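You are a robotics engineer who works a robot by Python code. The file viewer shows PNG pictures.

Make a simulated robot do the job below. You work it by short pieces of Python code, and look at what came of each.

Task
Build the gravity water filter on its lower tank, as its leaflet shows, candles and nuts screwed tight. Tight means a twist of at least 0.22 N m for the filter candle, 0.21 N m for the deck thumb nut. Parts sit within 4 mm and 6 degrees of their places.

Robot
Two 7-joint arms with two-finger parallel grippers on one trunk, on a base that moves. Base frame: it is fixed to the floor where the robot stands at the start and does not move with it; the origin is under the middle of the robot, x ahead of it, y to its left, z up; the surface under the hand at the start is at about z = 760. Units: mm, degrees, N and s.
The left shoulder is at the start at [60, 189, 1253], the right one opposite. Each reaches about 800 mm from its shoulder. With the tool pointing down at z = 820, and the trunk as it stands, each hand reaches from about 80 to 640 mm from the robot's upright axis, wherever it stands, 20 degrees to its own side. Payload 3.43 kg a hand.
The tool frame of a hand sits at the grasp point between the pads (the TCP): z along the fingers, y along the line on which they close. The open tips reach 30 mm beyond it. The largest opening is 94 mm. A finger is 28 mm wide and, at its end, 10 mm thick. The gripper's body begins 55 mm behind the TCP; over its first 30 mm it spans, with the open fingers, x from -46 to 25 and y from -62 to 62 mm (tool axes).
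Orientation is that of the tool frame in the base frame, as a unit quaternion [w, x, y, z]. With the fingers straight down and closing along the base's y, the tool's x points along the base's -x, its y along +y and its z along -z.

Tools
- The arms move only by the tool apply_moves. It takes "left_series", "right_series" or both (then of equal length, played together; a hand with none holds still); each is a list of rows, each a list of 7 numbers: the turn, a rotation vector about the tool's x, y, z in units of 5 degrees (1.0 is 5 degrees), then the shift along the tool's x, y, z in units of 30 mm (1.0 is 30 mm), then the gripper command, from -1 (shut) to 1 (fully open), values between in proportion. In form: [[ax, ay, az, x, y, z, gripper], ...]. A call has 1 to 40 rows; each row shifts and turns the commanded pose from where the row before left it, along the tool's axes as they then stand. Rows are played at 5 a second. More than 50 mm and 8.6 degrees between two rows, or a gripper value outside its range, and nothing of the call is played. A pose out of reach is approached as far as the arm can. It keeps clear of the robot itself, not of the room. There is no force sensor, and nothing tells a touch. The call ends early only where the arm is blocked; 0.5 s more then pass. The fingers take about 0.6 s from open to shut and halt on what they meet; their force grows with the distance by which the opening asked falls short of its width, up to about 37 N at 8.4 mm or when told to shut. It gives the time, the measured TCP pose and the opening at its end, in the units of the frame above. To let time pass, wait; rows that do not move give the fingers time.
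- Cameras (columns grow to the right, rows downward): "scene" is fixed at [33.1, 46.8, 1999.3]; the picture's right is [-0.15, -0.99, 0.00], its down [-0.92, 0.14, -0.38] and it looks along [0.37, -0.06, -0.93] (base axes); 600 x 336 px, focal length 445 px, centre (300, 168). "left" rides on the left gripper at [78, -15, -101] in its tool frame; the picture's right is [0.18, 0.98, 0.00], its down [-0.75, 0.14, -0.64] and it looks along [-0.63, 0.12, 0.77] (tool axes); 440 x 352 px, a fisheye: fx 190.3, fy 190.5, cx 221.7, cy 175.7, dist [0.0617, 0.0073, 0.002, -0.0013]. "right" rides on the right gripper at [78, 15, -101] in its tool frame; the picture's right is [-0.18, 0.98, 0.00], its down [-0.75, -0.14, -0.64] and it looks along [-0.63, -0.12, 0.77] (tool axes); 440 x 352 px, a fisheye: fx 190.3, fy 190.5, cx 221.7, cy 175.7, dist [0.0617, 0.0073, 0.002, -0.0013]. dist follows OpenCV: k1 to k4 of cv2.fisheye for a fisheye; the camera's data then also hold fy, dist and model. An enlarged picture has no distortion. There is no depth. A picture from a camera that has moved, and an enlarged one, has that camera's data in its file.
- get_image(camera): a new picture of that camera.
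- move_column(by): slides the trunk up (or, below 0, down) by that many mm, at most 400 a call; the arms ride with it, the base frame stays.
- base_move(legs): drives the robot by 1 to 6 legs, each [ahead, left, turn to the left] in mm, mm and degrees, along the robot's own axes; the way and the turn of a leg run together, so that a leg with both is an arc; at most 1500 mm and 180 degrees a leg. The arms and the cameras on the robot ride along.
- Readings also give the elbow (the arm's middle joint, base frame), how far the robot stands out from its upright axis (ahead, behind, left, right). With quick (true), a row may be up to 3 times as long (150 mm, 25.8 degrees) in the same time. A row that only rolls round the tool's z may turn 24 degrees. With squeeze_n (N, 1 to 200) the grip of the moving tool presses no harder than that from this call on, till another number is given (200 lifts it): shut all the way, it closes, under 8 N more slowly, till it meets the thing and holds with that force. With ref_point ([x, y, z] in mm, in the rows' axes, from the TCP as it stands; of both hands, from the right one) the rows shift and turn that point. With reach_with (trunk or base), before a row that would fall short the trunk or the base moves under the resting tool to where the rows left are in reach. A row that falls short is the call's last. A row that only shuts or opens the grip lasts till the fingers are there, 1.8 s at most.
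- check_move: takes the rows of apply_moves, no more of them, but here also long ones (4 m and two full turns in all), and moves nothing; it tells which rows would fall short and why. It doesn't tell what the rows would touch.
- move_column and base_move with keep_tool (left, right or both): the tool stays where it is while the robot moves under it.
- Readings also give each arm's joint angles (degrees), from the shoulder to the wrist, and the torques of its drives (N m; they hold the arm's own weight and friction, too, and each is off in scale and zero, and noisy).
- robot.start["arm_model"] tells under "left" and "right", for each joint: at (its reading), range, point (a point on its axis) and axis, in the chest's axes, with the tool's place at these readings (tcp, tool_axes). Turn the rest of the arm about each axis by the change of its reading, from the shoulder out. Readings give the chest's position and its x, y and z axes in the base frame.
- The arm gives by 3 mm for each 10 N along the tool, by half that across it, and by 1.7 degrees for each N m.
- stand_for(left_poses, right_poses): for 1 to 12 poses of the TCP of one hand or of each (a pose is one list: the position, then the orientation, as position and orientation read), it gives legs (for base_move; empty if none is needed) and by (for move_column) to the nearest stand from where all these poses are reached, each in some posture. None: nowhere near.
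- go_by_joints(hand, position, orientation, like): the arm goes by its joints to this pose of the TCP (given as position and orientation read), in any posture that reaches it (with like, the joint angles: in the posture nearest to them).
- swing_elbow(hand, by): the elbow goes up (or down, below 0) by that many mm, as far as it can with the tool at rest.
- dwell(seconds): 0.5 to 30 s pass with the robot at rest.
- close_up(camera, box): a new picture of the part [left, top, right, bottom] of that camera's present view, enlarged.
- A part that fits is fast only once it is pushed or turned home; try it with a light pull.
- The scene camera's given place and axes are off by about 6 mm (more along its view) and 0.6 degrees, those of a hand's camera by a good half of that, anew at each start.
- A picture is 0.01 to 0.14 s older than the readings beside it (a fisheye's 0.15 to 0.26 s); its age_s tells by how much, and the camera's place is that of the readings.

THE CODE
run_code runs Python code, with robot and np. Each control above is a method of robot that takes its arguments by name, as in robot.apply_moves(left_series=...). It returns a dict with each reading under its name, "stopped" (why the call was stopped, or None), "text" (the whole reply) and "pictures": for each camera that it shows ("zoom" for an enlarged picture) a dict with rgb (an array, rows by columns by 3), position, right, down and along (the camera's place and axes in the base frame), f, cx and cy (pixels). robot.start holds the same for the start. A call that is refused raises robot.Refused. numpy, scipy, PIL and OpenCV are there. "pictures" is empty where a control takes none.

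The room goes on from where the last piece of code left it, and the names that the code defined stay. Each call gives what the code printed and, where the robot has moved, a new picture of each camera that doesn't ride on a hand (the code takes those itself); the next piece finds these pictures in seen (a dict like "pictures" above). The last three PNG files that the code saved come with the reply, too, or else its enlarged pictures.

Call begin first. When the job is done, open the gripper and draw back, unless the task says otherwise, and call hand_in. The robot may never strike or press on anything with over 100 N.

Request:
begin()

```text
The code runs in /workdir/runs/start0.
t: 0.0
left_position: [172.8, 528.6, 1078.1]
left_orientation: [0.0, 0.0, 1.0, -0.001]
left_gripper_width: 94.1
left_joint angles: [71.6, 18.1, 25.4, 104.5, 0.0, 32.0, -71.6]
left_joint torques: [0.02, -12.56, -5.96, -3.69, 0.0, 0.0, -0.06]
left_elbow: [120.2, 362.4, 1494.1]
right_position: [281.0, 54.6, 1123.3]
right_orientation: [-0.001, 0.0, 1.0, -0.001]
right_gripper_width: 94.0
right_joint angles: [-47.5, 12.6, 16.7, 115.5, 0.0, 35.2, 47.5]
right_joint torques: [0.24, -9.1, -7.65, -4.48, -0.04, 0.03, -0.07]
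right_elbow: [156.2, -82.2, 1528.4]
trunk travel left (down, up): [-825.0, 165.0]
robot x, y, heading: [-2.9, 3.5, 0.1]
stands out: [336.0, 230.0, 591.0, 279.0]
chest position: [1.2, 2.3, 1253.1]
chest axes: [[1.0, 0.0, -0.0004], [0.0, 1.0, -0.0016], [0.0004, 0.0016, 1.0]]
at 0 s; pictures: scene
```

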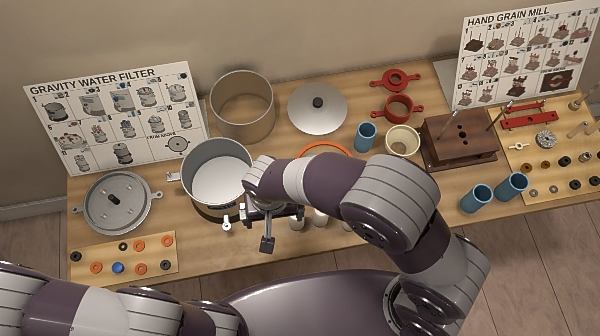

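```python
from PIL import Image
import json
def save(p,name,scale=1):
    im=Image.fromarray(np.asarray(p['rgb']).astype('uint8'))
    if scale!=1: im=im.resize((int(im.width*scale),int(im.height*scale)),Image.LANCZOS)
    im.save(name)
print(robot.start.keys())
print(robot.start['arm_model'])
r=robot.close_up(camera='scene',box=[15,55,215,180]); print(r['text']); print(r['pictures']['zoom']['rgb'].shape)
save(r['pictures']['zoom'],'a.png')
r=robot.close_up(camera='scene',box=[15,65,115,135]); save(r['pictures']['zoom'],'b.png')
r=robot.close_up(camera='scene',box=[105,55,205,125]); save(r['pictures']['zoom'],'c.png')
```

```text
dict_keys(['stopped', 'text', 't', 'left_position', 'left_orientation', 'left_gripper_width', 'left_joint angles', 'left_joint torques', 'left_elbow', 'right_position', 'right_orientation', 'right_gripper_width', 'right_joint angles', 'right_joint torques', 'right_elbow', 'trunk travel left (down, up)', 'robot x, y, heading', 'stands out', 'chest position', 'chest axes', 'pictures', 'arm_model'])
{'left': {'at': [71.58, 18.1, 25.38, 104.49, -0.02, 32.0, -71.56], 'range': [[-129.0, 129.0], [-18.0, 155.0], [-26.0, 95.0], [2.0, 147.0], [-164.0, 164.0], [-115.0, 55.0], [-172.0, 172.0]], 'point': [[59.5, 186.9, -99.3], [59.4, 186.8, 0.7], [75.0, 233.3, 151.7], [117.4, 360.7, 243.3], [141.2, 432.2, 188.4], [172.1, 525.0, 32.7], [172.1, 525.2, -37.3]], 'axis': [[-0.0004, -0.0016, 1.0], [-0.9488, 0.316, 0.0001], [-0.9488, 0.316, 0.0001], [-0.9488, 0.316, 0.0001], [-0.168, -0.5046, 0.8469], [-0.9486, 0.3163, 0.0003], [-0.0004, -0.0023, 1.0]], 'slides': [False, False, False, False, False, False, False], 'tcp': [172.2, 525.5, -172.3], 'tool_axes': [[-1.0, 0.0, -0.0004], [0.0, 1.0, 0.0023], [0.0004, 0.0023, -1.0]]}, 'right': {'at': [-47.54, 12.59, 16.74, 115.48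, 0.03, 35.15, 47.51], 'range': [[-129.0, 129.0], [-18.0, 155.0], [-26.0, 95.0], [2.0, 147.0], [-164.0, 164.0], [-115.0, 55.0], [-172.0, 172.0]], 'point': [[59.5, -190.7, -99.9], [59.4, -190.9, 0.1], [82.7, -165.6, 155.1], [155.6, -86.1, 276.7], [208.4, -28.3, 226.0], [280.0, 50.1, 75.9], [280.1, 50.3, 5.9]], 'axis': [[0.0004, 0.0016, -1.0], [-0.7378, 0.675, 0.0008], [-0.7378, 0.675, 0.0008], [-0.7378, 0.675, 0.0008], [0.3893, 0.4264, -0.8165], [-0.7375, 0.6754, 0.0011], [0.0005, 0.0022, -1.0]], 'slides': [False, False, False, False, False, False, False], 'tcp': [280.1, 50.6, -129.1], 'tool_axes': [[-1.0, -0.0001, -0.0005], [-0.0001, 1.0, 0.0022], [0.0005, 0.0022, -1.0]]}}
2.69 times; it has an f, cx and cy of its own
(336, 600, 3)
at 0 s; pictures: a.png, b.png, c.png
```

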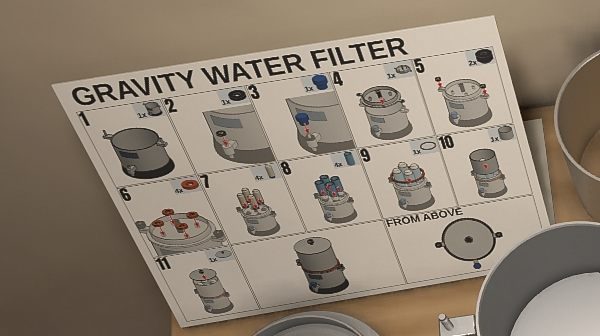

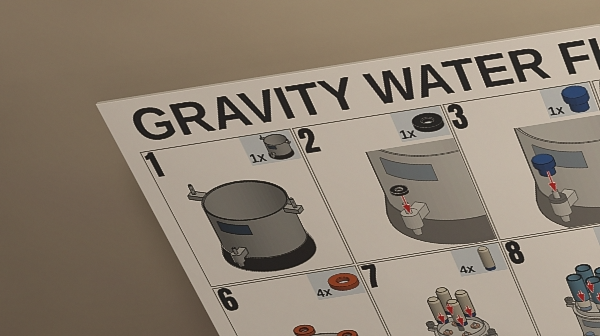

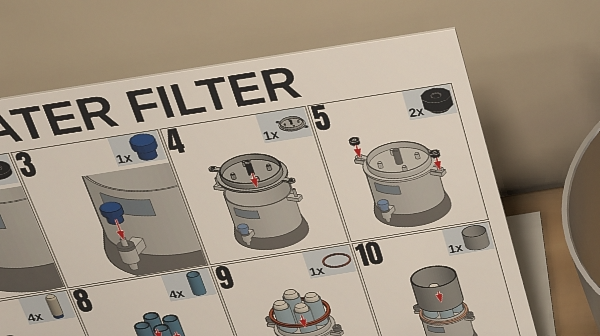

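```python
r=robot.close_up(camera='scene',box=[50,105,150,161]); save(r['pictures']['zoom'],'a.png',2)
r=robot.close_up(camera='scene',box=[110,95,210,151]); save(r['pictures']['zoom'],'b.png',2)
r=robot.close_up(camera='scene',box=[55,120,155,176]); save(r['pictures']['zoom'],'c.png',2)
```

```text
at 0 s; pictures: a.png, b.png, c.png
```

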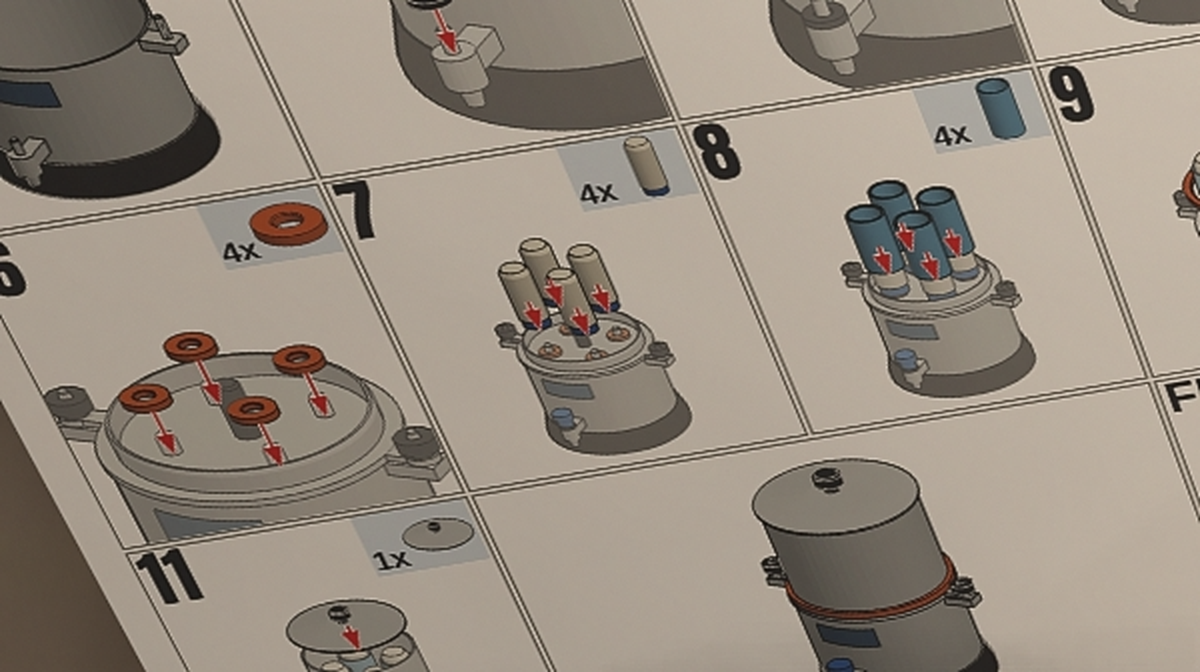

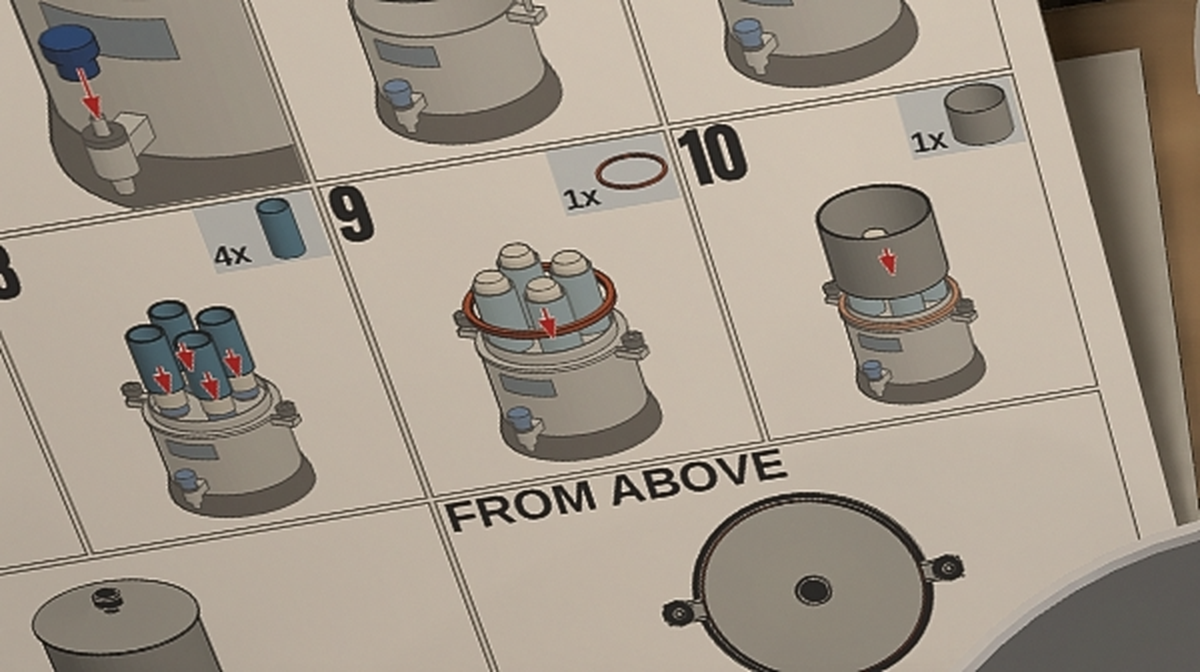

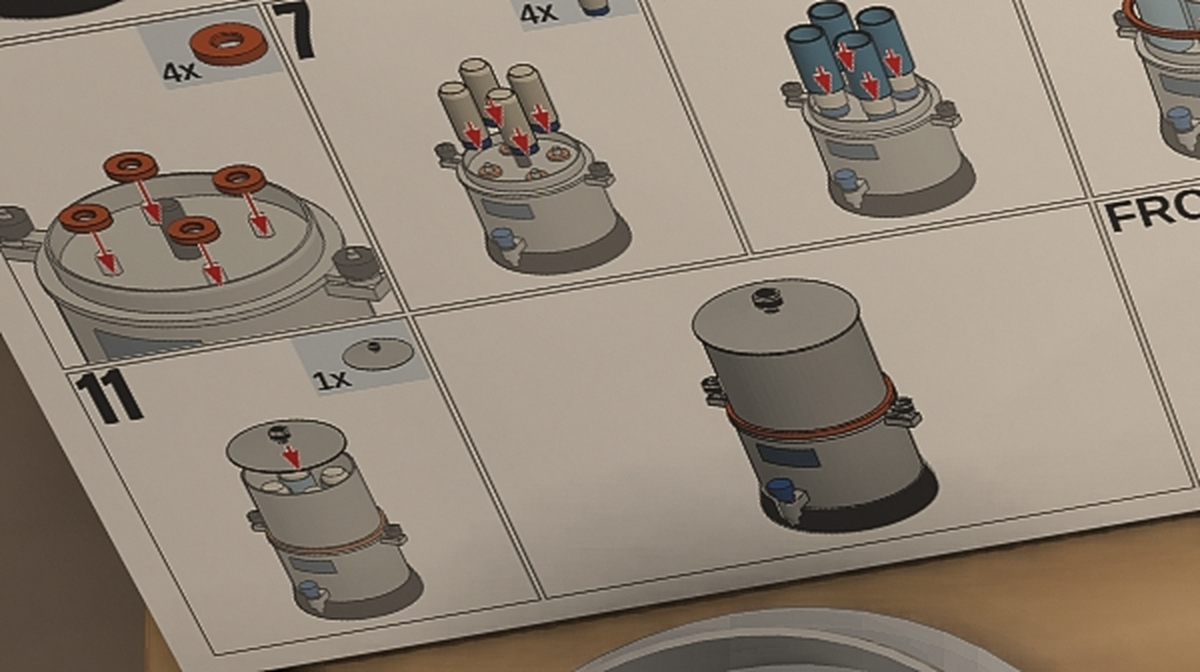

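```python
r=robot.close_up(camera='scene',box=[50,165,270,290]); save(r['pictures']['zoom'],'a.png',2)
r=robot.close_up(camera='scene',box=[190,55,440,195]); save(r['pictures']['zoom'],'b.png',2)
r=robot.close_up(camera='scene',box=[380,80,600,220]); save(r['pictures']['zoom'],'c.png',2)
```

```text
at 0 s; pictures: a.png, b.png, c.png
```

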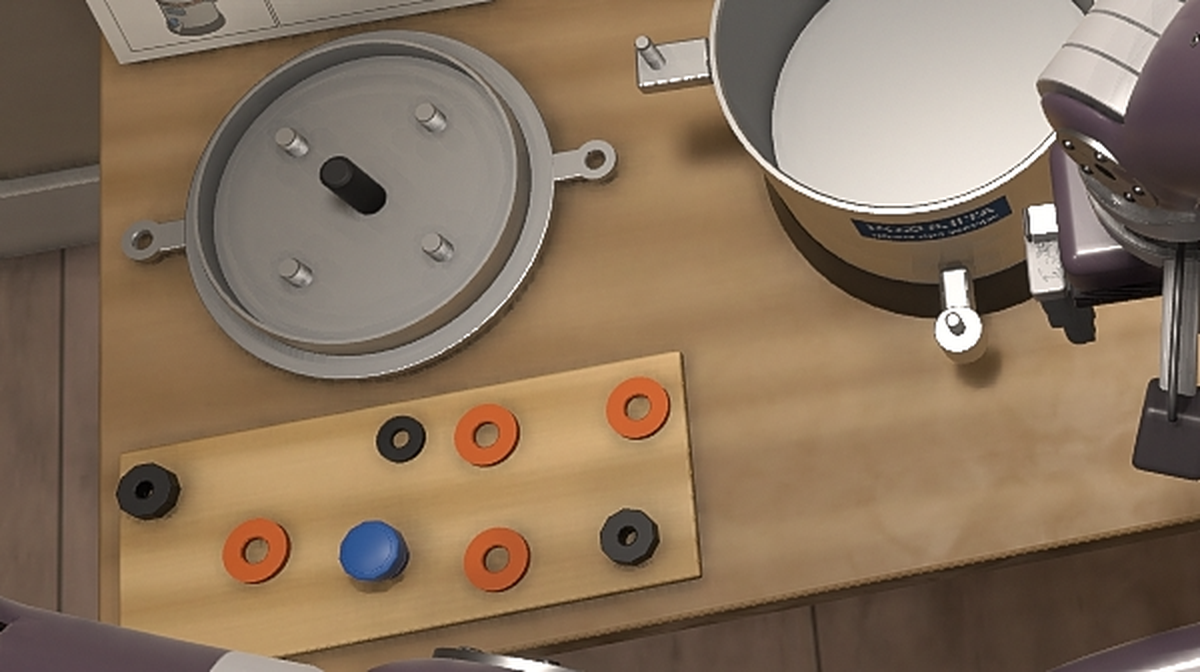

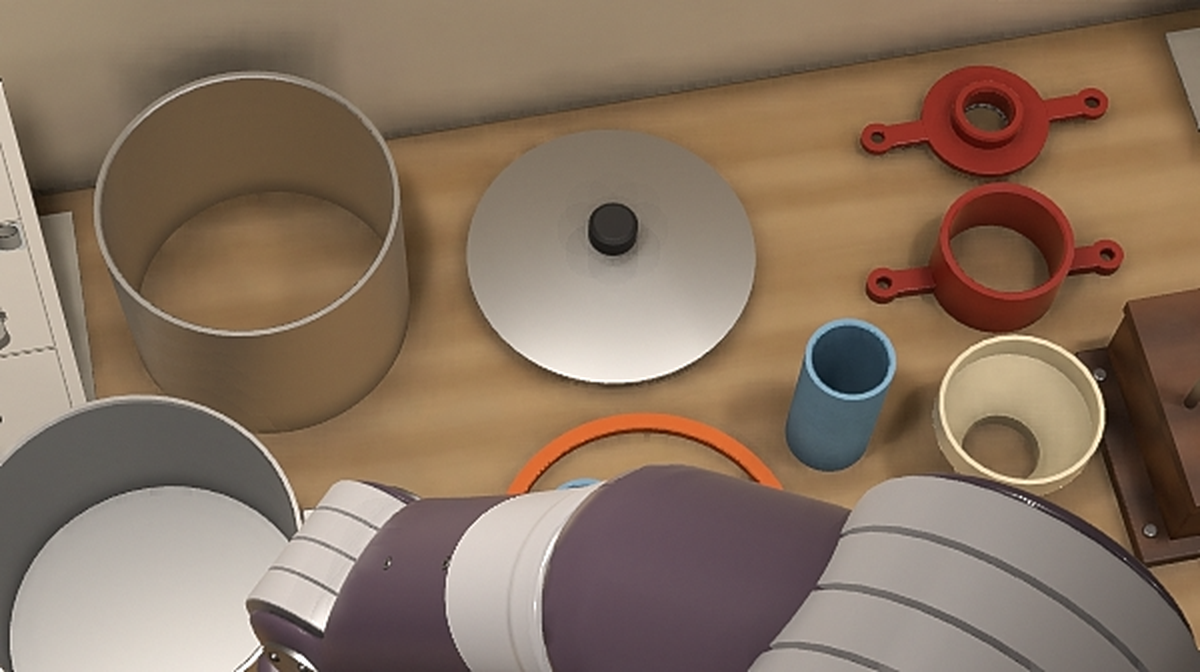

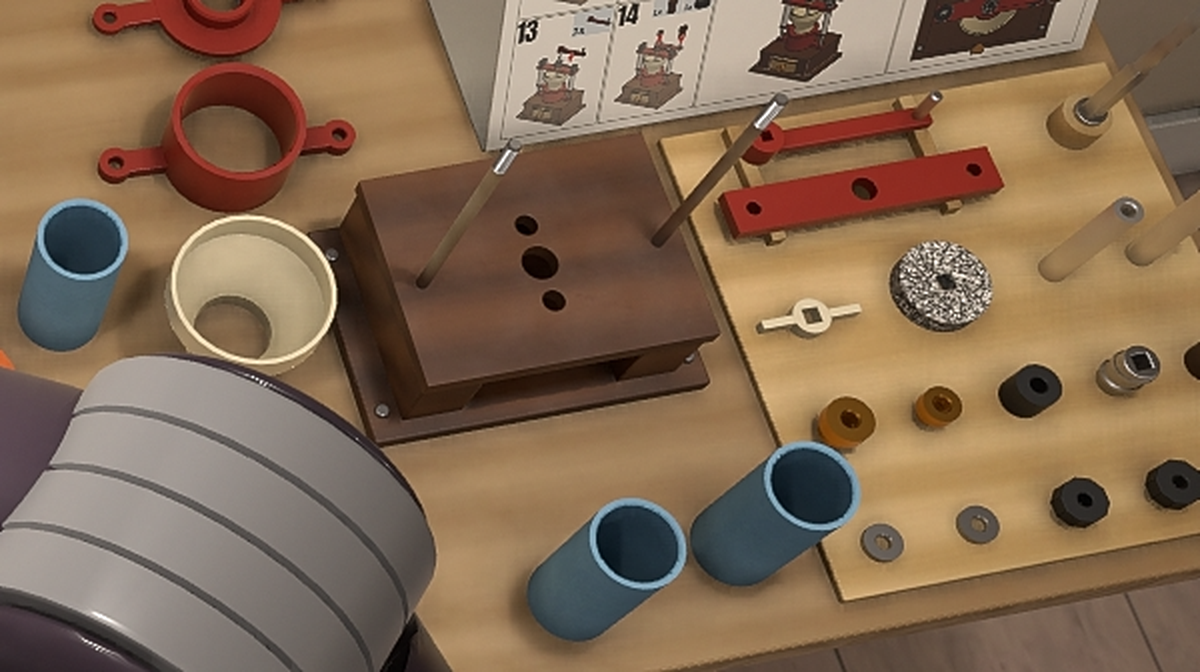

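```python
import cv2, time
from scipy.spatial.transform import Rotation as Rot
np.set_printoptions(precision=2,suppress=True,linewidth=160)
S={'last':robot.start,'g':{'left':1.0,'right':1.0}}
def q2R(q): return Rot.from_quat([q[1],q[2],q[3],q[0]]).as_matrix()
def R2q(R):
    q=Rot.from_matrix(R).as_quat(); return [float(q[3]),float(q[0]),float(q[1]),float(q[2])]
def upd(r):
    if 'left_position' in r: S['last']=r
    return r
def pose(h):
    r=S['last']; return np.array(r[h+'_position'],float), q2R(r[h+'_orientation'])
R0=np.diag([-1.,1,-1])
def Rz(a): return Rot.from_euler('z',a,degrees=True).as_matrix()
def Ry(a): return Rot.from_euler('y',a,degrees=True).as_matrix()
def Rx(a): return Rot.from_euler('x',a,degrees=True).as_matrix()
def down(yaw=0): return Rz(yaw)@R0
def rows_to(p0,Ra,p1,Rb,g,step=40,astep=8,n=None):
    rv=Rot.from_matrix(Ra.T@Rb).as_rotvec()
    ang=np.degrees(np.linalg.norm(rv))
    if n is None: n=max(1,int(np.ceil(np.linalg.norm(p1-p0)/step)),int(np.ceil(ang/astep)))
    rows=[];R=Ra.copy();d=(p1-p0)/n;dR=Rot.from_rotvec(rv/n).as_matrix()
    for i in range(n):
        rows.append([float(v) for v in np.r_[np.degrees(rv/n)/5,R.T@d/30,g]])
        R=R@dR
    return rows
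def st(h=None):
    r=S['last']
    for k in ([h] if h else ['left','right']):
        p,R=pose(k)
        print(k,'t',r['t'],'p',p,'yaw %.1f'%np.degrees(np.arctan2(-R[1,0],-R[0,0])),'z',np.round(R[:,2],3).tolist(),'w',r[k+'_gripper_width'],'j',r[k+'_joint angles'],'tq',r[k+'_joint torques'],'stop',r['stopped'])
def img(c):
    r=robot.get_image(camera=c); upd(r); return r['pictures'][c]
def zoom(c,box):
    r=robot.close_up(camera=c,box=[int(round(b)) for b in box]); return r['pictures']['zoom']
r=robot.get_image(camera='left'); print(r['text']); print({k:v for k,v in r['pictures']['left'].items() if k!='rgb'})
save(r['pictures']['left'],'a.png',2)
p=img('right'); save(p,'b.png',2)
print({k:v for k,v in robot.start['pictures']['scene'].items() if k!='rgb'})
```

```text
taken
{'position': array([  95.6,  516. , 1179.4]), 'right': array([-0.18,  0.98, -0.  ]), 'down': array([0.75, 0.14, 0.64]), 'along': array([ 0.63,  0.12, -0.77]), 'f': 190.3, 'cx': 221.7, 'cy': 175.7, 'fy': 190.5, 'dist': array([ 0.06,  0.01,  0.  , -0.  ]), 'model': 'fisheye', 'age_s': 0.215}
{'position': array([  33.1,   46.8, 1999.3]), 'right': array([-0.15, -0.99,  0.  ]), 'down': array([-0.92,  0.14, -0.38]), 'along': array([ 0.37, -0.06, -0.93]), 'f': 445.1, 'cx': 300.0, 'cy': 168.0, 'age_s': 0.091}
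at 0 s; pictures: a.png, b.png
```

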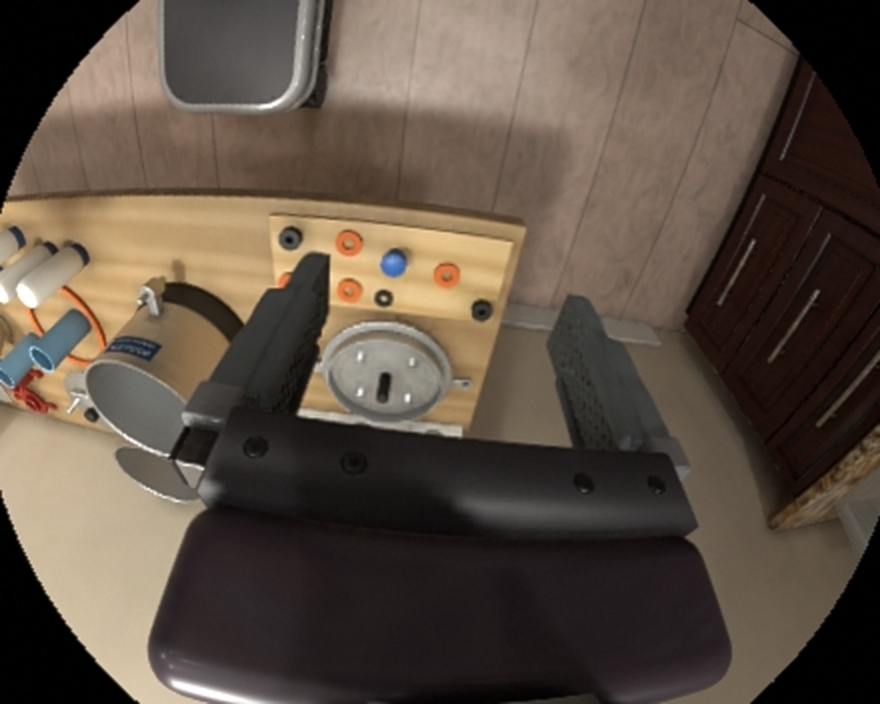

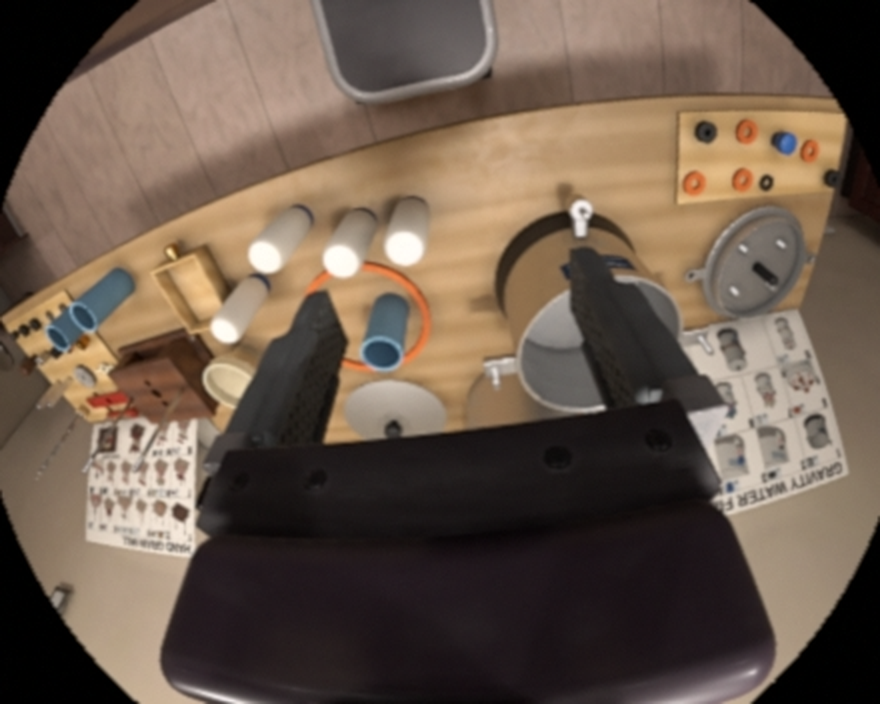

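```python
def play(h,rows,**kw):
    r=None
    for i in range(0,len(rows),40):
        r=upd(robot.apply_moves(**{h+'_series':rows[i:i+40]},**kw))
        S['g'][h]=rows[min(i+39,len(rows)-1)][6]
        if r['stopped']: print('STOPPED',r['stopped']); break
    return r
def go(h,p=None,R=None,g=None,step=40,astep=8,n=None,**kw):
    p0,Ra=pose(h)
    p=p0 if p is None else np.array(p,float); R=Ra if R is None else R
    g=S['g'][h] if g is None else g
    return play(h,rows_to(p0,Ra,p,R,g,step,astep,n),**kw)
r=go('right',[200,-420,1130],down(0)); print(r['text']); print(r['pictures'].keys())
```

```text
t: 3.1
left_position: [173.6, 528.6, 1077.1]
left_orientation: [0.0, 0.0, 1.0, -0.001]
left_gripper_width: 94.1
left_joint angles: [71.6, 18.3, 25.3, 104.2, 0.0, 32.2, -71.6]
left_joint torques: [-0.09, -13.21, -5.83, -3.5, -0.05, -0.09, 0.0]
left_elbow: [115.6, 364.5, 1495.9]
right_position: [199.4, -421.8, 1127.2]
right_orientation: [0.003, 0.0, 1.0, 0.004]
right_gripper_width: 94.0
right_joint angles: [59.5, 2.8, 19.6, 125.7, 1.0, 32.1, -60.4]
right_joint torques: [-0.29, -6.42, -6.65, -4.52, -0.05, 0.01, -0.08]
right_elbow: [109.5, -276.0, 1544.1]
right joints allow a turn about the tool's z of: [230.0, -110.0]
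trunk travel left (down, up): [-825.0, 165.0]
robot x, y, heading: [-2.9, 3.5, 0.1]
stands out: [250.0, 230.0, 590.0, 485.0]
chest position: [1.2, -0.9, 1251.9]
chest axes: [[1.0, 0.0, -0.0003], [0.0, 1.0, 0.0003], [0.0003, -0.0003, 1.0]]
dict_keys([])
at 3 s; pictures: scene
```

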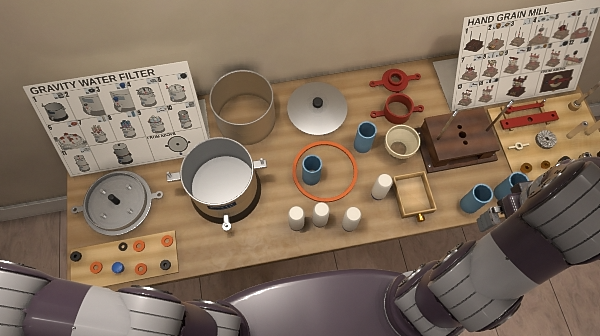

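```python
def ray(P,u,v):
    x=(u-P['cx'])/P['f']; y=(v-P['cy'])/P.get('fy',P['f'])
    if P.get('model')=='fisheye':
        k=P['dist']; td=np.hypot(x,y); t=td
        for _ in range(20):
            t=t-(t*(1+k[0]*t**2+k[1]*t**4+k[2]*t**6+k[3]*t**8)-td)/(1+3*k[0]*t**2+5*k[1]*t**4+7*k[2]*t**6+9*k[3]*t**8)
        s=np.sin(t)/max(td,1e-9); d=np.array([x*s,y*s,np.cos(t)])
    else: d=np.array([x,y,1.])
    d=d[0]*np.array(P['right'])+d[1]*np.array(P['down'])+d[2]*np.array(P['along'])
    return np.array(P['position'],float), d/np.linalg.norm(d)
def onz(P,u,v,z):
    o,d=ray(P,u,v); return o+d*(z-o[2])/d[2]
def proj(P,X):
    X=np.atleast_2d(np.array(X,float))-P['position']
    c=np.stack([X@P['right'],X@P['down'],X@P['along']],1)
    if P.get('model')=='fisheye':
        k=P['dist']; r=np.hypot(c[:,0],c[:,1]); t=np.arctan2(r,c[:,2])
        td=t*(1+k[0]*t**2+k[1]*t**4+k[2]*t**6+k[3]*t**8); s=td/np.maximum(r,1e-9)
        x=c[:,0]*s;y=c[:,1]*s
    else: x=c[:,0]/c[:,2];y=c[:,1]/c[:,2]
    return np.stack([P['cx']+P['f']*x,P['cy']+P.get('fy',P['f'])*y],1)
def tri(obs):
    A=np.zeros((3,3));b=np.zeros(3);rs=[ray(*o) for o in obs]
    for o,d in rs:
        M=np.eye(3)-np.outer(d,d);A+=M;b+=M@o
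    X=np.linalg.solve(A,b)
    return X,[float(np.round(np.linalg.norm(np.cross(X-o,d)),2)) for o,d in rs]
Z1=zoom('scene',[150,125,300,240]); save(Z1,'a.png',2)
Z2=zoom('scene',[270,110,440,240]); save(Z2,'b.png',2)
Z3=zoom('scene',[55,165,195,285]); save(Z3,'c.png',2)
for Z in (Z1,Z2,Z3): print(Z['rgb'].shape,Z['f'],Z['cx'],Z['cy'],Z['along'].tolist())
P0=seen['scene']
for n,u,v,z in [('tank bottom',225,190,760),('deck',117,203,770),('nut1',76,256,775),('nut2',166,265,775),('upper',245,120,760),('lid',317,108,770),('ring',325,172,765),('sleeve r',468,205,760),('sleeve r2',503,193,760),('edge',300,257,760)]:
    print(n,onz(P0,u,v,z))
```

```text
(336, 600, 3) 1300.4 519.1 125.6 [0.3724, -0.0561, -0.9264]
(336, 600, 3) 1150.3 157.8 149.9 [0.3724, -0.0561, -0.9264]
(336, 600, 3) 1246.2 790.0 8.4 [0.3724, -0.0561, -0.9264]
tank bottom [495.   200.67 760.  ]
deck [498.05 511.37 770.  ]
nut1 [358.77 620.27 775.  ]
nut2 [297.28 376.6  775.  ]
upper [718.07 118.44 760.  ]
lid [ 721.28 -111.09  770.  ]
ring [505.44 -99.75 765.  ]
sleeve r [ 343.74 -493.9   760.  ]
sleeve r2 [ 364.05 -606.26  760.  ]
edge [267.23  11.53 760.  ]
at 3 s; pictures: a.png, b.png, c.png
```

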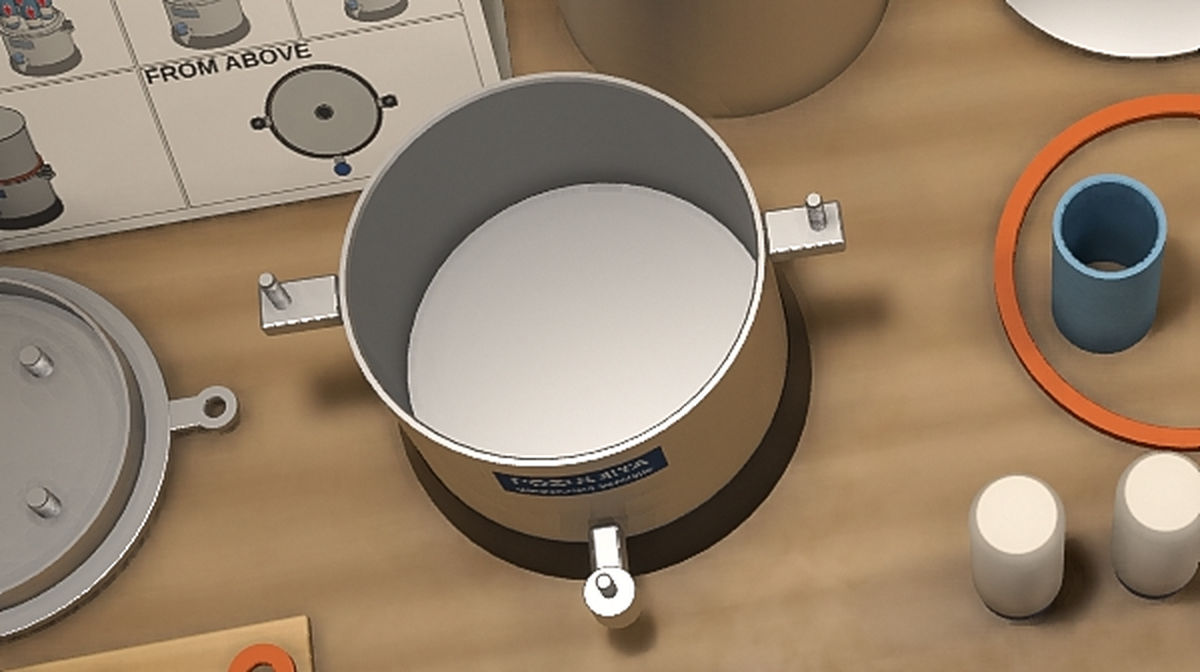

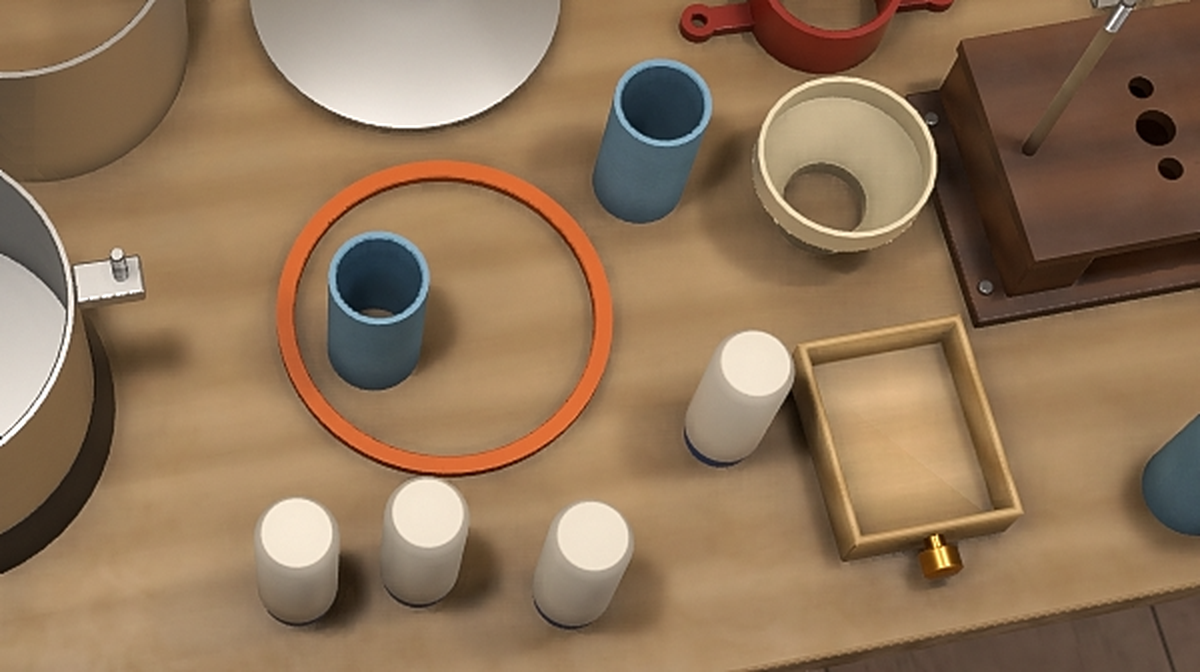

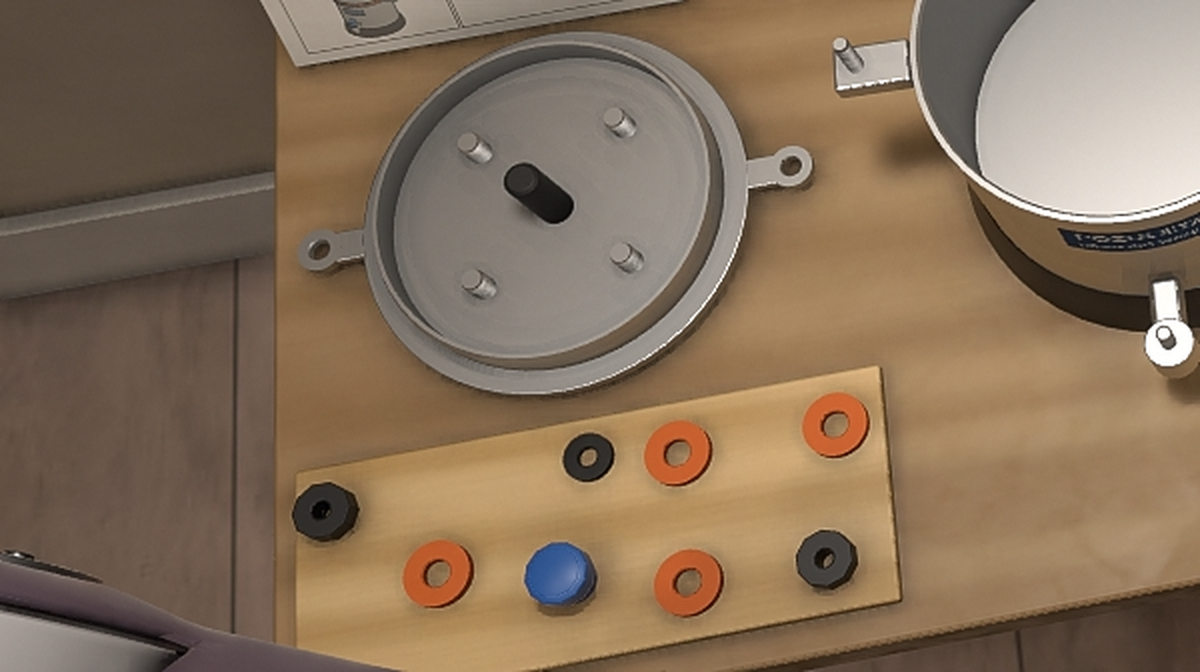

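```python
def settle(h,p,R,tol=0.6,it=3):
    for i in range(it):
        q,Rq=pose(h)
        e=np.linalg.norm(q-p); a=np.degrees(np.linalg.norm(Rot.from_matrix(Rq.T@R).as_rotvec()))
        if e<tol and a<0.3: break
        go(h,p,R)
        print('  settle',pose(h)[0]-p)
tp=np.array([330,480,900.])
go('left',tp,down(0)); st('left')
settle('left',tp,down(0)); st('left')
P=img('left'); save(P,'a.png',2)
Z=zoom('left',[130,60,330,220]); save(Z,'b.png',2); print({k:v for k,v in Z.items() if k!='rgb'},Z['rgb'].shape)
```

```text
left t 5.6 p [329.7 480.9 902. ] yaw -0.0 z [-0.002, -0.002, -1.0] w 94.1 j [47.3, 48.6, 30.5, 83.2, 0.1, 17.7, -47.4] tq [0.17, -16.89, -5.76, -2.43, 0.02, 0.02, -0.09] stop None
  settle [-0.8 -0.7 -2.3]
  settle [-0.3  0.5  0.5]
  settle [ 1.1 -0.6  1.4]
left t 7.3 p [331.1 479.4 901.4] yaw 0.1 z [0.004, -0.004, -1.0] w 94.1 j [47.3, 48.4, 30.6, 83.4, 1.3, 17.5, -48.4] tq [0.24, -17.1, -5.72, -2.48, 0.06, -0.06, -0.08] stop None
{'position': array([ 252.2,  463.5, 1002.5]), 'right': array([-0.19,  0.98, -0.  ]), 'down': array([0.75, 0.14, 0.65]), 'along': array([ 0.63,  0.12, -0.76]), 'f': 344.5, 'cx': 198.2, 'cy': 304.1, 'age_s': 0.241} (440, 440, 3)
at 7 s; pictures: scene, a.png, b.png
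```

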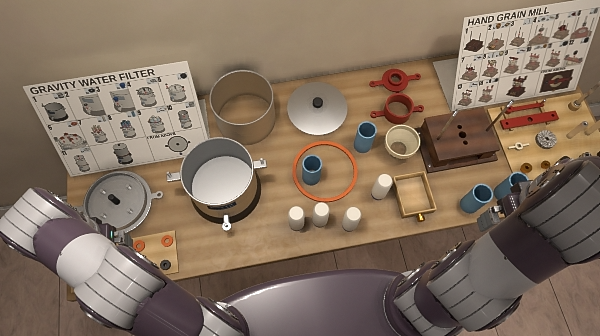

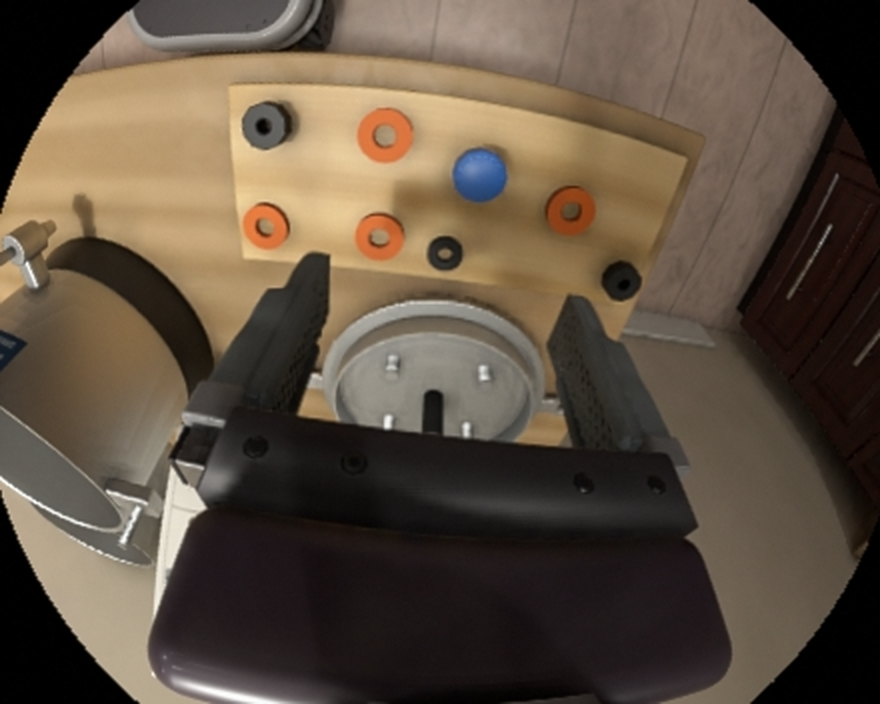

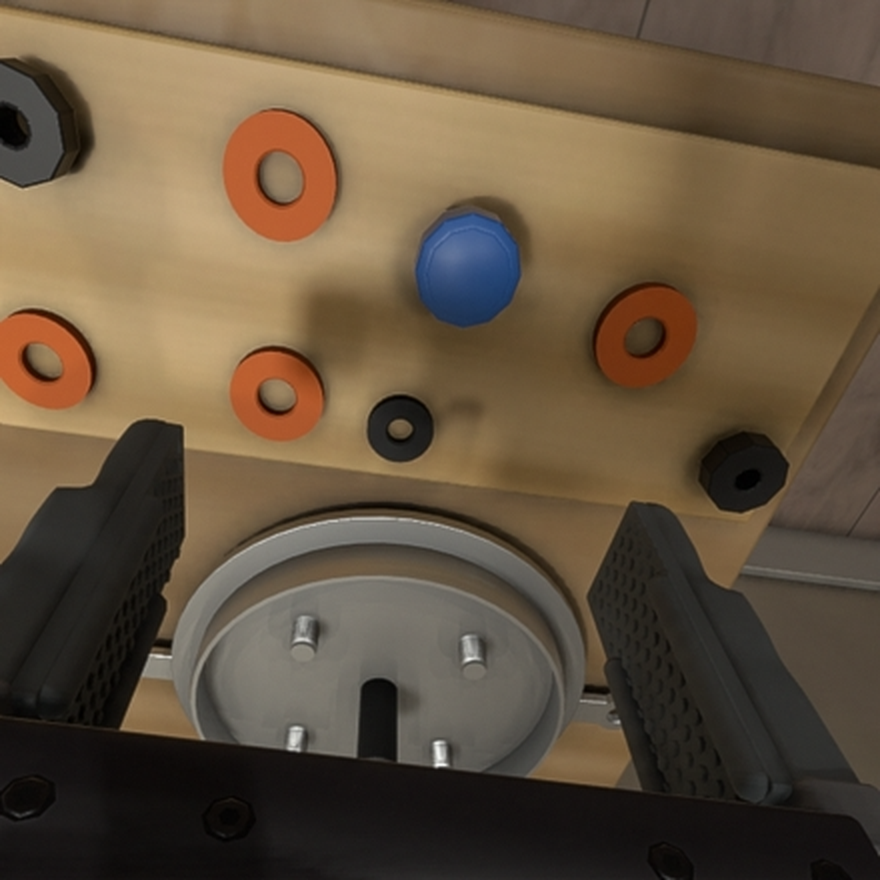

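```python
CAL={'left':np.zeros(6),'right':np.zeros(6)}
def fixcam(P,h,c=None):
    # apply mount correction (rotvec deg, shift mm; in tool axes)
    c=CAL[h] if c is None else c
    Rt=P['Rt']; dR=Rt@Rot.from_rotvec(np.radians(c[:3])).as_matrix()@Rt.T
    Q=dict(P); raw=P['raw']
    Q['position']=raw['position']+Rt@c[3:6]
    for k in ('right','down','along'): Q[k]=dR@raw[k]
    return Q
def wrap(P,h):
    P=dict(P)
    if h=='scene': return P
    P['pt'],P['Rt']=pose(h); P['h']=h
    P['raw']={k:np.array(P[k],float) for k in ('position','right','down','along')}
    return fixcam(P,h)
def img(c):
    r=robot.get_image(camera=c); return wrap(r['pictures'][c],c)
def zoom(c,box):
    r=robot.close_up(camera=c,box=[int(round(b)) for b in box]); return wrap(r['pictures']['zoom'],c)
def zoomat(P,X,half=36):
    c=P.get('h','scene'); u,v=proj(P,X)[0]
    H,W=P['rgb'].shape[:2]
    u=np.clip(u,half,W-half); v=np.clip(v,half,H-half)
    return zoom(c,[u-half,v-half,u+half,v+half])
def ortho(P,X,half=25,res=0.125,ex=(0,-1,0),ey=(-1,0,0)):
    n=int(2*half/res); a=(np.arange(n)+0.5)*res-half
    A,B=np.meshgrid(a,a); pts=np.array(X,float)+A[...,None]*np.array(ex)+B[...,None]*np.array(ey)
    uv=proj(P,pts.reshape(-1,3)).reshape(n,n,2).astype('float32')-PIXOFF
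    return cv2.remap(np.ascontiguousarray(P['rgb']),uv[...,0],uv[...,1],cv2.INTER_CUBIC),pts
PIXOFF=np.float32(0.5)
def orange(im):
    im=im.astype(float); return (im[...,0]>1.75*im[...,1])&(im[...,0]>2.3*im[...,2])&(im[...,0]>50)
def blob(P,X,maskf=orange,half=28):
    im,pts=ortho(P,X,half); m=maskf(im).astype('uint8')
    m=cv2.morphologyEx(m,cv2.MORPH_CLOSE,np.ones((5,5),'uint8'))
    cs,_=cv2.findContours(m,cv2.RETR_EXTERNAL,cv2.CHAIN_APPROX_NONE)
    if not cs: return None
    c=max(cs,key=cv2.contourArea); f=np.zeros_like(m); cv2.drawContours(f,[c],-1,1,-1)
    C=pts[f>0].mean(0); d=2*np.sqrt(f.sum()/np.pi)*0.125
    sol=cv2.contourArea(c)/max(cv2.contourArea(cv2.convexHull(c)),1)
    return C,d,sol,im
W=[onz(Z3,u/2,v/2,770) for u,v in [(438,573),(688,582),(678,453),(835,424)]]
print(W)
P=img('left'); ims=[]
for w in W:
    Z=zoomat(P,w); b=blob(Z,w); print(b[:3],Z['f'],Z['cx'],Z['cy'],Z['along']-P['along']); ims.append(b[3])
    b=blob(P,w); print('  full',b[:3])
Image.fromarray(np.hstack(ims)).save('a.png')
print(P['position'].tolist(),P['right'].tolist(),P['pt'],P['Rt'].T@(P['position']-P['pt']))
```

```text
[array([320.47, 567.21, 770.  ]), array([297.92, 446.61, 770.  ]), array([362.6 , 450.53, 770.  ]), array([365.65, 372.82, 770.  ])]
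(array([314.53, 558.23, 770.  ]), np.float64(33.58201948038986), 0.9910392056757565) 921.5 -158.8 573.5 [0. 0. 0.]
  full (array([314.39, 557.63, 770.  ]), np.float64(33.15543985435453), 0.9907643973385575)
(array([291.78, 436.04, 770.  ]), np.float64(32.7345451030247), 0.9936373178275852) 862.3 333.5 747.6 [0. 0. 0.]
  full (array([291.74, 435.92, 770.  ]), np.float64(29.964522546720605), 0.9824854045037531)
(array([357.42, 440.14, 770.  ]), np.float64(33.73834840345975), 0.9934178321678322) 1042.7 369.1 531.3 [0. 0. 0.]
  full (array([356.94, 440.15, 770.  ]), np.float64(31.356013064770686), 0.9898093027948743)
(array([360.  , 361.26, 770.  ]), np.float64(34.045347138816204), 0.9935360922973913) 883.0 650.9 532.3 [0. 0. 0.]
  full (array([359.71, 361.72, 770.  ]), np.float64(31.64306457546245), 0.9880049443757726)
[252.2, 463.5, 1002.5] [-0.18590000000000004, 0.9825000000000003, -0.003600000000000001] [331.1 479.4 901.4] [  78.53  -16.15 -101.35]
at 7 s; pictures: a.png
```

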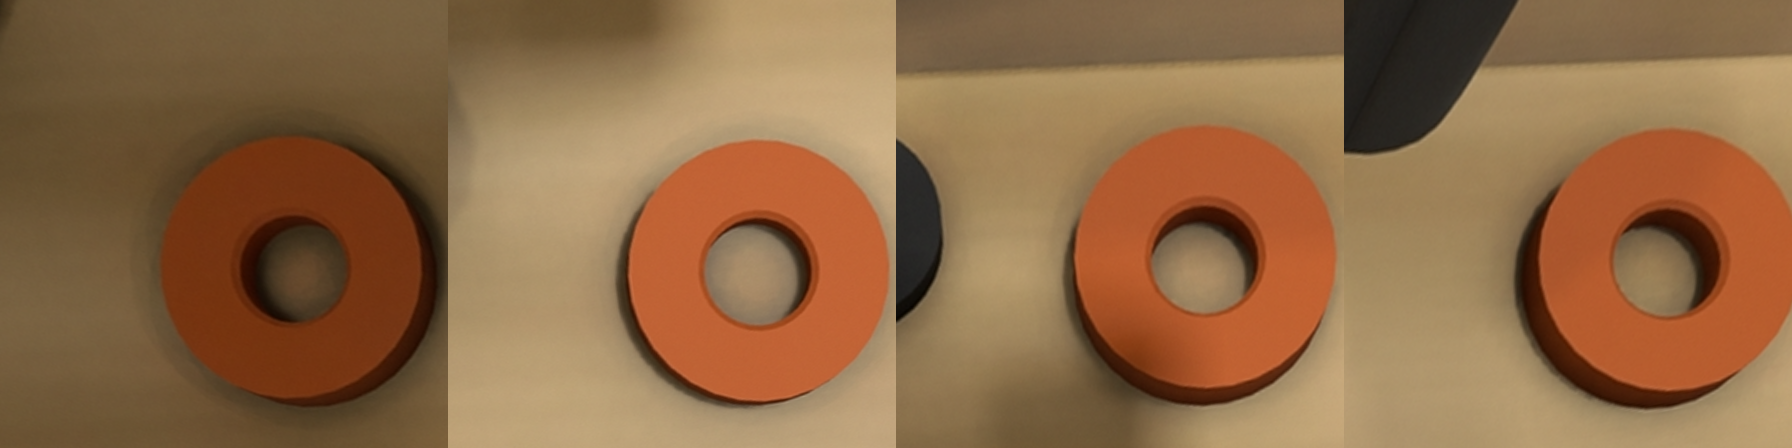

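```python
W=[np.array(w) for w in [[314.5,558.2,770],[291.8,436,770],[357.4,440.1,770],[360,361.3,770]]]
OBS={'left':[],'right':[]}
def collect(h,W):
    P=img(h); out=[]
    for i,w in enumerate(W):
        u,v=proj(P,w)[0]
        if not(30<u<410 and 22<v<215): out.append(None); continue
        dist=np.linalg.norm(w-P['position'])
        Z=zoomat(P,w,half=max(36,190*30/dist)); b=blob(Z,w)
        if b is None or b[2]<0.985 or not 31<b[1]<37: out.append('bad'); continue
        OBS[h].append((i,Z,proj(Z,b[0])[0],len(VIEWS))); out.append(np.round(b[0][:2],1).tolist())
    VIEWS.append(P); print(P['pt'],out)
VIEWS=[]
collect('left',W)
for p,yaw,tilt in [([380,470,860],0,0),([350,520,860],50,0),([330,520,900],85,0),([360,430,870],-45,0),([330,440,900],-85,0),([400,470,960],0,0),([370,470,900],0,20),([350,470,880],0,-12)]:
    R=Rz(yaw)@Ry(tilt)@R0
    go('left',p,R); 
    collect('left',W)
st('left')
```

```text
[331.1 479.4 901.4] [[314.5, 558.2], [291.8, 436.1], [357.4, 440.1], [360.1, 361.2]]
[378.6 470.6 859.5] [[314.8, 558.7], [291.9, 438.3], [356.8, 442.1], [359.0, 364.4]]
[349.2 518.6 860.8] [[305.6, 563.0], None, [353.1, 447.5], None]
[331.2 519.6 901. ] [[305.1, 559.8], [284.0, 438.0], [349.6, 443.1], None]
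[358.9 430.6 867.7] [None, [291.1, 436.0], [356.8, 437.4], [357.1, 360.6]]
[329.6 440.5 902. ] [None, [286.3, 432.5], [352.0, 434.9], [352.6, 356.2]]
[400.5 468.9 959.2] [[310.6, 559.7], None, [353.4, 441.5], [356.0, 362.9]]
[368.5 472.2 900.4] [[310.6, 560.7], [287.3, 439.0], [352.8, 442.8], [354.8, 364.7]]
[352.5 469.  881.5] [[313.0, 561.1], [289.8, 438.2], [355.7, 442.2], [358.1, 363.0]]
left t 22.0 p [352.5 469.  881.5] yaw -0.0 z [0.207, 0.0, -0.978] w 94.1 j [48.4, 41.4, 51.2, 70.5, 45.4, 12.7, -92.4] tq [0.14, -15.93, -5.91, -2.94, 0.04, 0.01, -0.06] stop None
at 22 s; pictures: scene, 074_zoom.png, 075_zoom.png, 076_zoom.png
```

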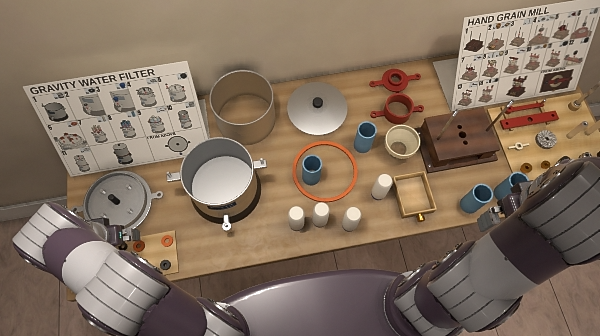

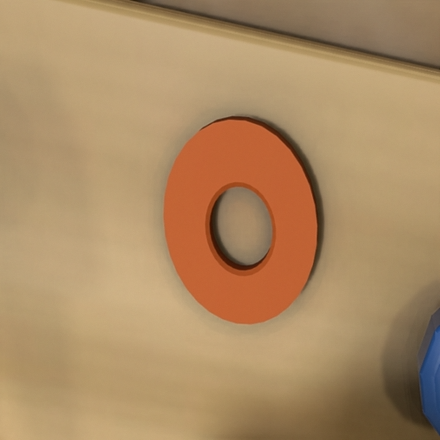

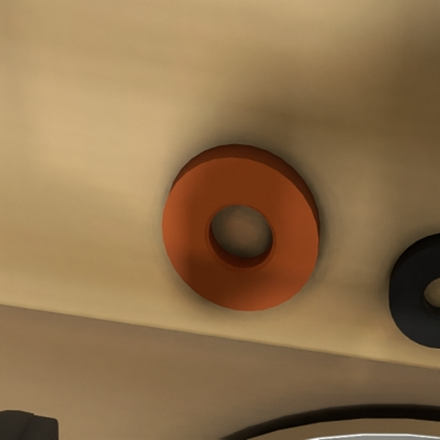

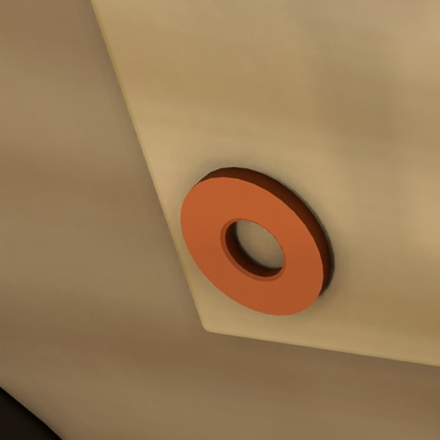

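```python
from scipy.optimize import least_squares
def calib(h,W,verbose=True):
    def res(x):
        c=x[:6]; X=x[6:].reshape(-1,3); out=[]
        for i,Z,uv,k in OBS[h]:
            Q=fixcam(Z,h,c); o,d=ray(Q,*uv); e=(X[i]-o)-d*((X[i]-o)@d); out+=list(e)
        return np.r_[out,c[:3]*0.3,c[3:]*0.05]
    s=least_squares(res,np.r_[np.zeros(6),np.array(W).ravel()])
    if verbose:
        print(s.x[:6]); print(s.x[6:].reshape(-1,3))
        for o,e in zip(OBS[h],s.fun[:-6].reshape(-1,3)): print(o[3],o[0],e)
        print('sd',np.sqrt(np.diag(np.linalg.inv(s.jac.T@s.jac)))[:9]*s.fun.std())
    return s
s=calib('left',W)
for P in VIEWS: print(P['Rt'].T@(P['raw']['position']-P['pt']),(P['Rt'].T@P['raw']['along']*1000),P['Rt'].T@P['raw']['right']*1000)
```

```text
[-0.76 -0.94 -0.16  7.37 -5.07  1.19]
[[307.55 554.71 776.68]
 [286.06 436.05 771.83]
 [350.03 440.37 775.86]
 [351.06 364.9  777.49]]
0 0 [-1.52  0.72 -0.13]
0 1 [-1.65  1.55 -0.47]
0 2 [-0.97  1.45 -0.58]
0 3 [-1.21  1.34 -1.16]
1 0 [-2.15  1.55  0.67]
1 1 [-1.72  0.03  0.04]
1 2 [-0.49  0.24 -0.17]
1 3 [-1.09 -1.25  0.23]
2 0 [ 2.84 -0.02 -0.1 ]
2 2 [-0.71 -2.32 -0.16]
3 0 [0.31 1.27 0.64]
3 1 [-0.22  1.97  0.07]
3 2 [-0.99  1.13 -0.01]
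4 1 [-0.53 -1.69  0.33]
4 2 [-0.37  0.48 -0.21]
4 3 [ 0.4  -0.82  0.61]
5 1 [ 1.65 -0.46  0.05]
5 2 [1.15 0.17 0.18]
5 3 [ 1.53  0.97 -0.36]
6 0 [-0.31 -1.13 -0.42]
6 2 [ 0.05 -0.28  0.02]
6 3 [-1.29  0.19 -0.23]
7 0 [-0.34 -2.19 -0.92]
7 1 [ 1.71 -1.44 -0.17]
7 2 [ 0.85 -0.89  0.13]
7 3 [ 0.41 -0.39  0.19]
8 0 [ 1.16 -0.2   0.26]
8 1 [0.76 0.03 0.15]
8 2 [1.47 0.01 0.81]
8 3 [ 1.25 -0.04  0.72]
sd [0.36 0.35 0.4  1.57 1.51 1.82 0.73 1.22 2.34]
[  78.53  -16.15 -101.35] [-632.08  119.09  765.66] [183.94 982.87  -1.07]
[  78.15  -15.18 -101.2 ] [-631.62  120.92  765.8 ] [185.24 982.7   -2.4 ]
[  76.65  -13.76 -100.25] [-633.2   117.35  765.01] [183.31 982.99   1.04]
[  78.35  -13.57 -100.04] [-631.43  117.4   766.47] [182.19 983.24  -0.7 ]
[  77.51  -15.13 -101.91] [-631.39  118.56  766.38] [185.05 982.74   0.5 ]
[  76.68  -15.8  -100.17] [-632.43  118.87  765.41] [182.55 983.19  -1.86]
[  78.96  -14.18 -101.14] [-632.01  118.08  765.94] [184.37 982.85   0.57]
[  78.35  -15.32 -100.62] [-631.65  118.58  766.17] [184.66 982.74   0.09]
[  80.04  -14.6  -100.52] [-631.26  116.3   766.91] [183.2  983.1    1.65]
at 22 s; pictures: none, as the robot has not moved
```

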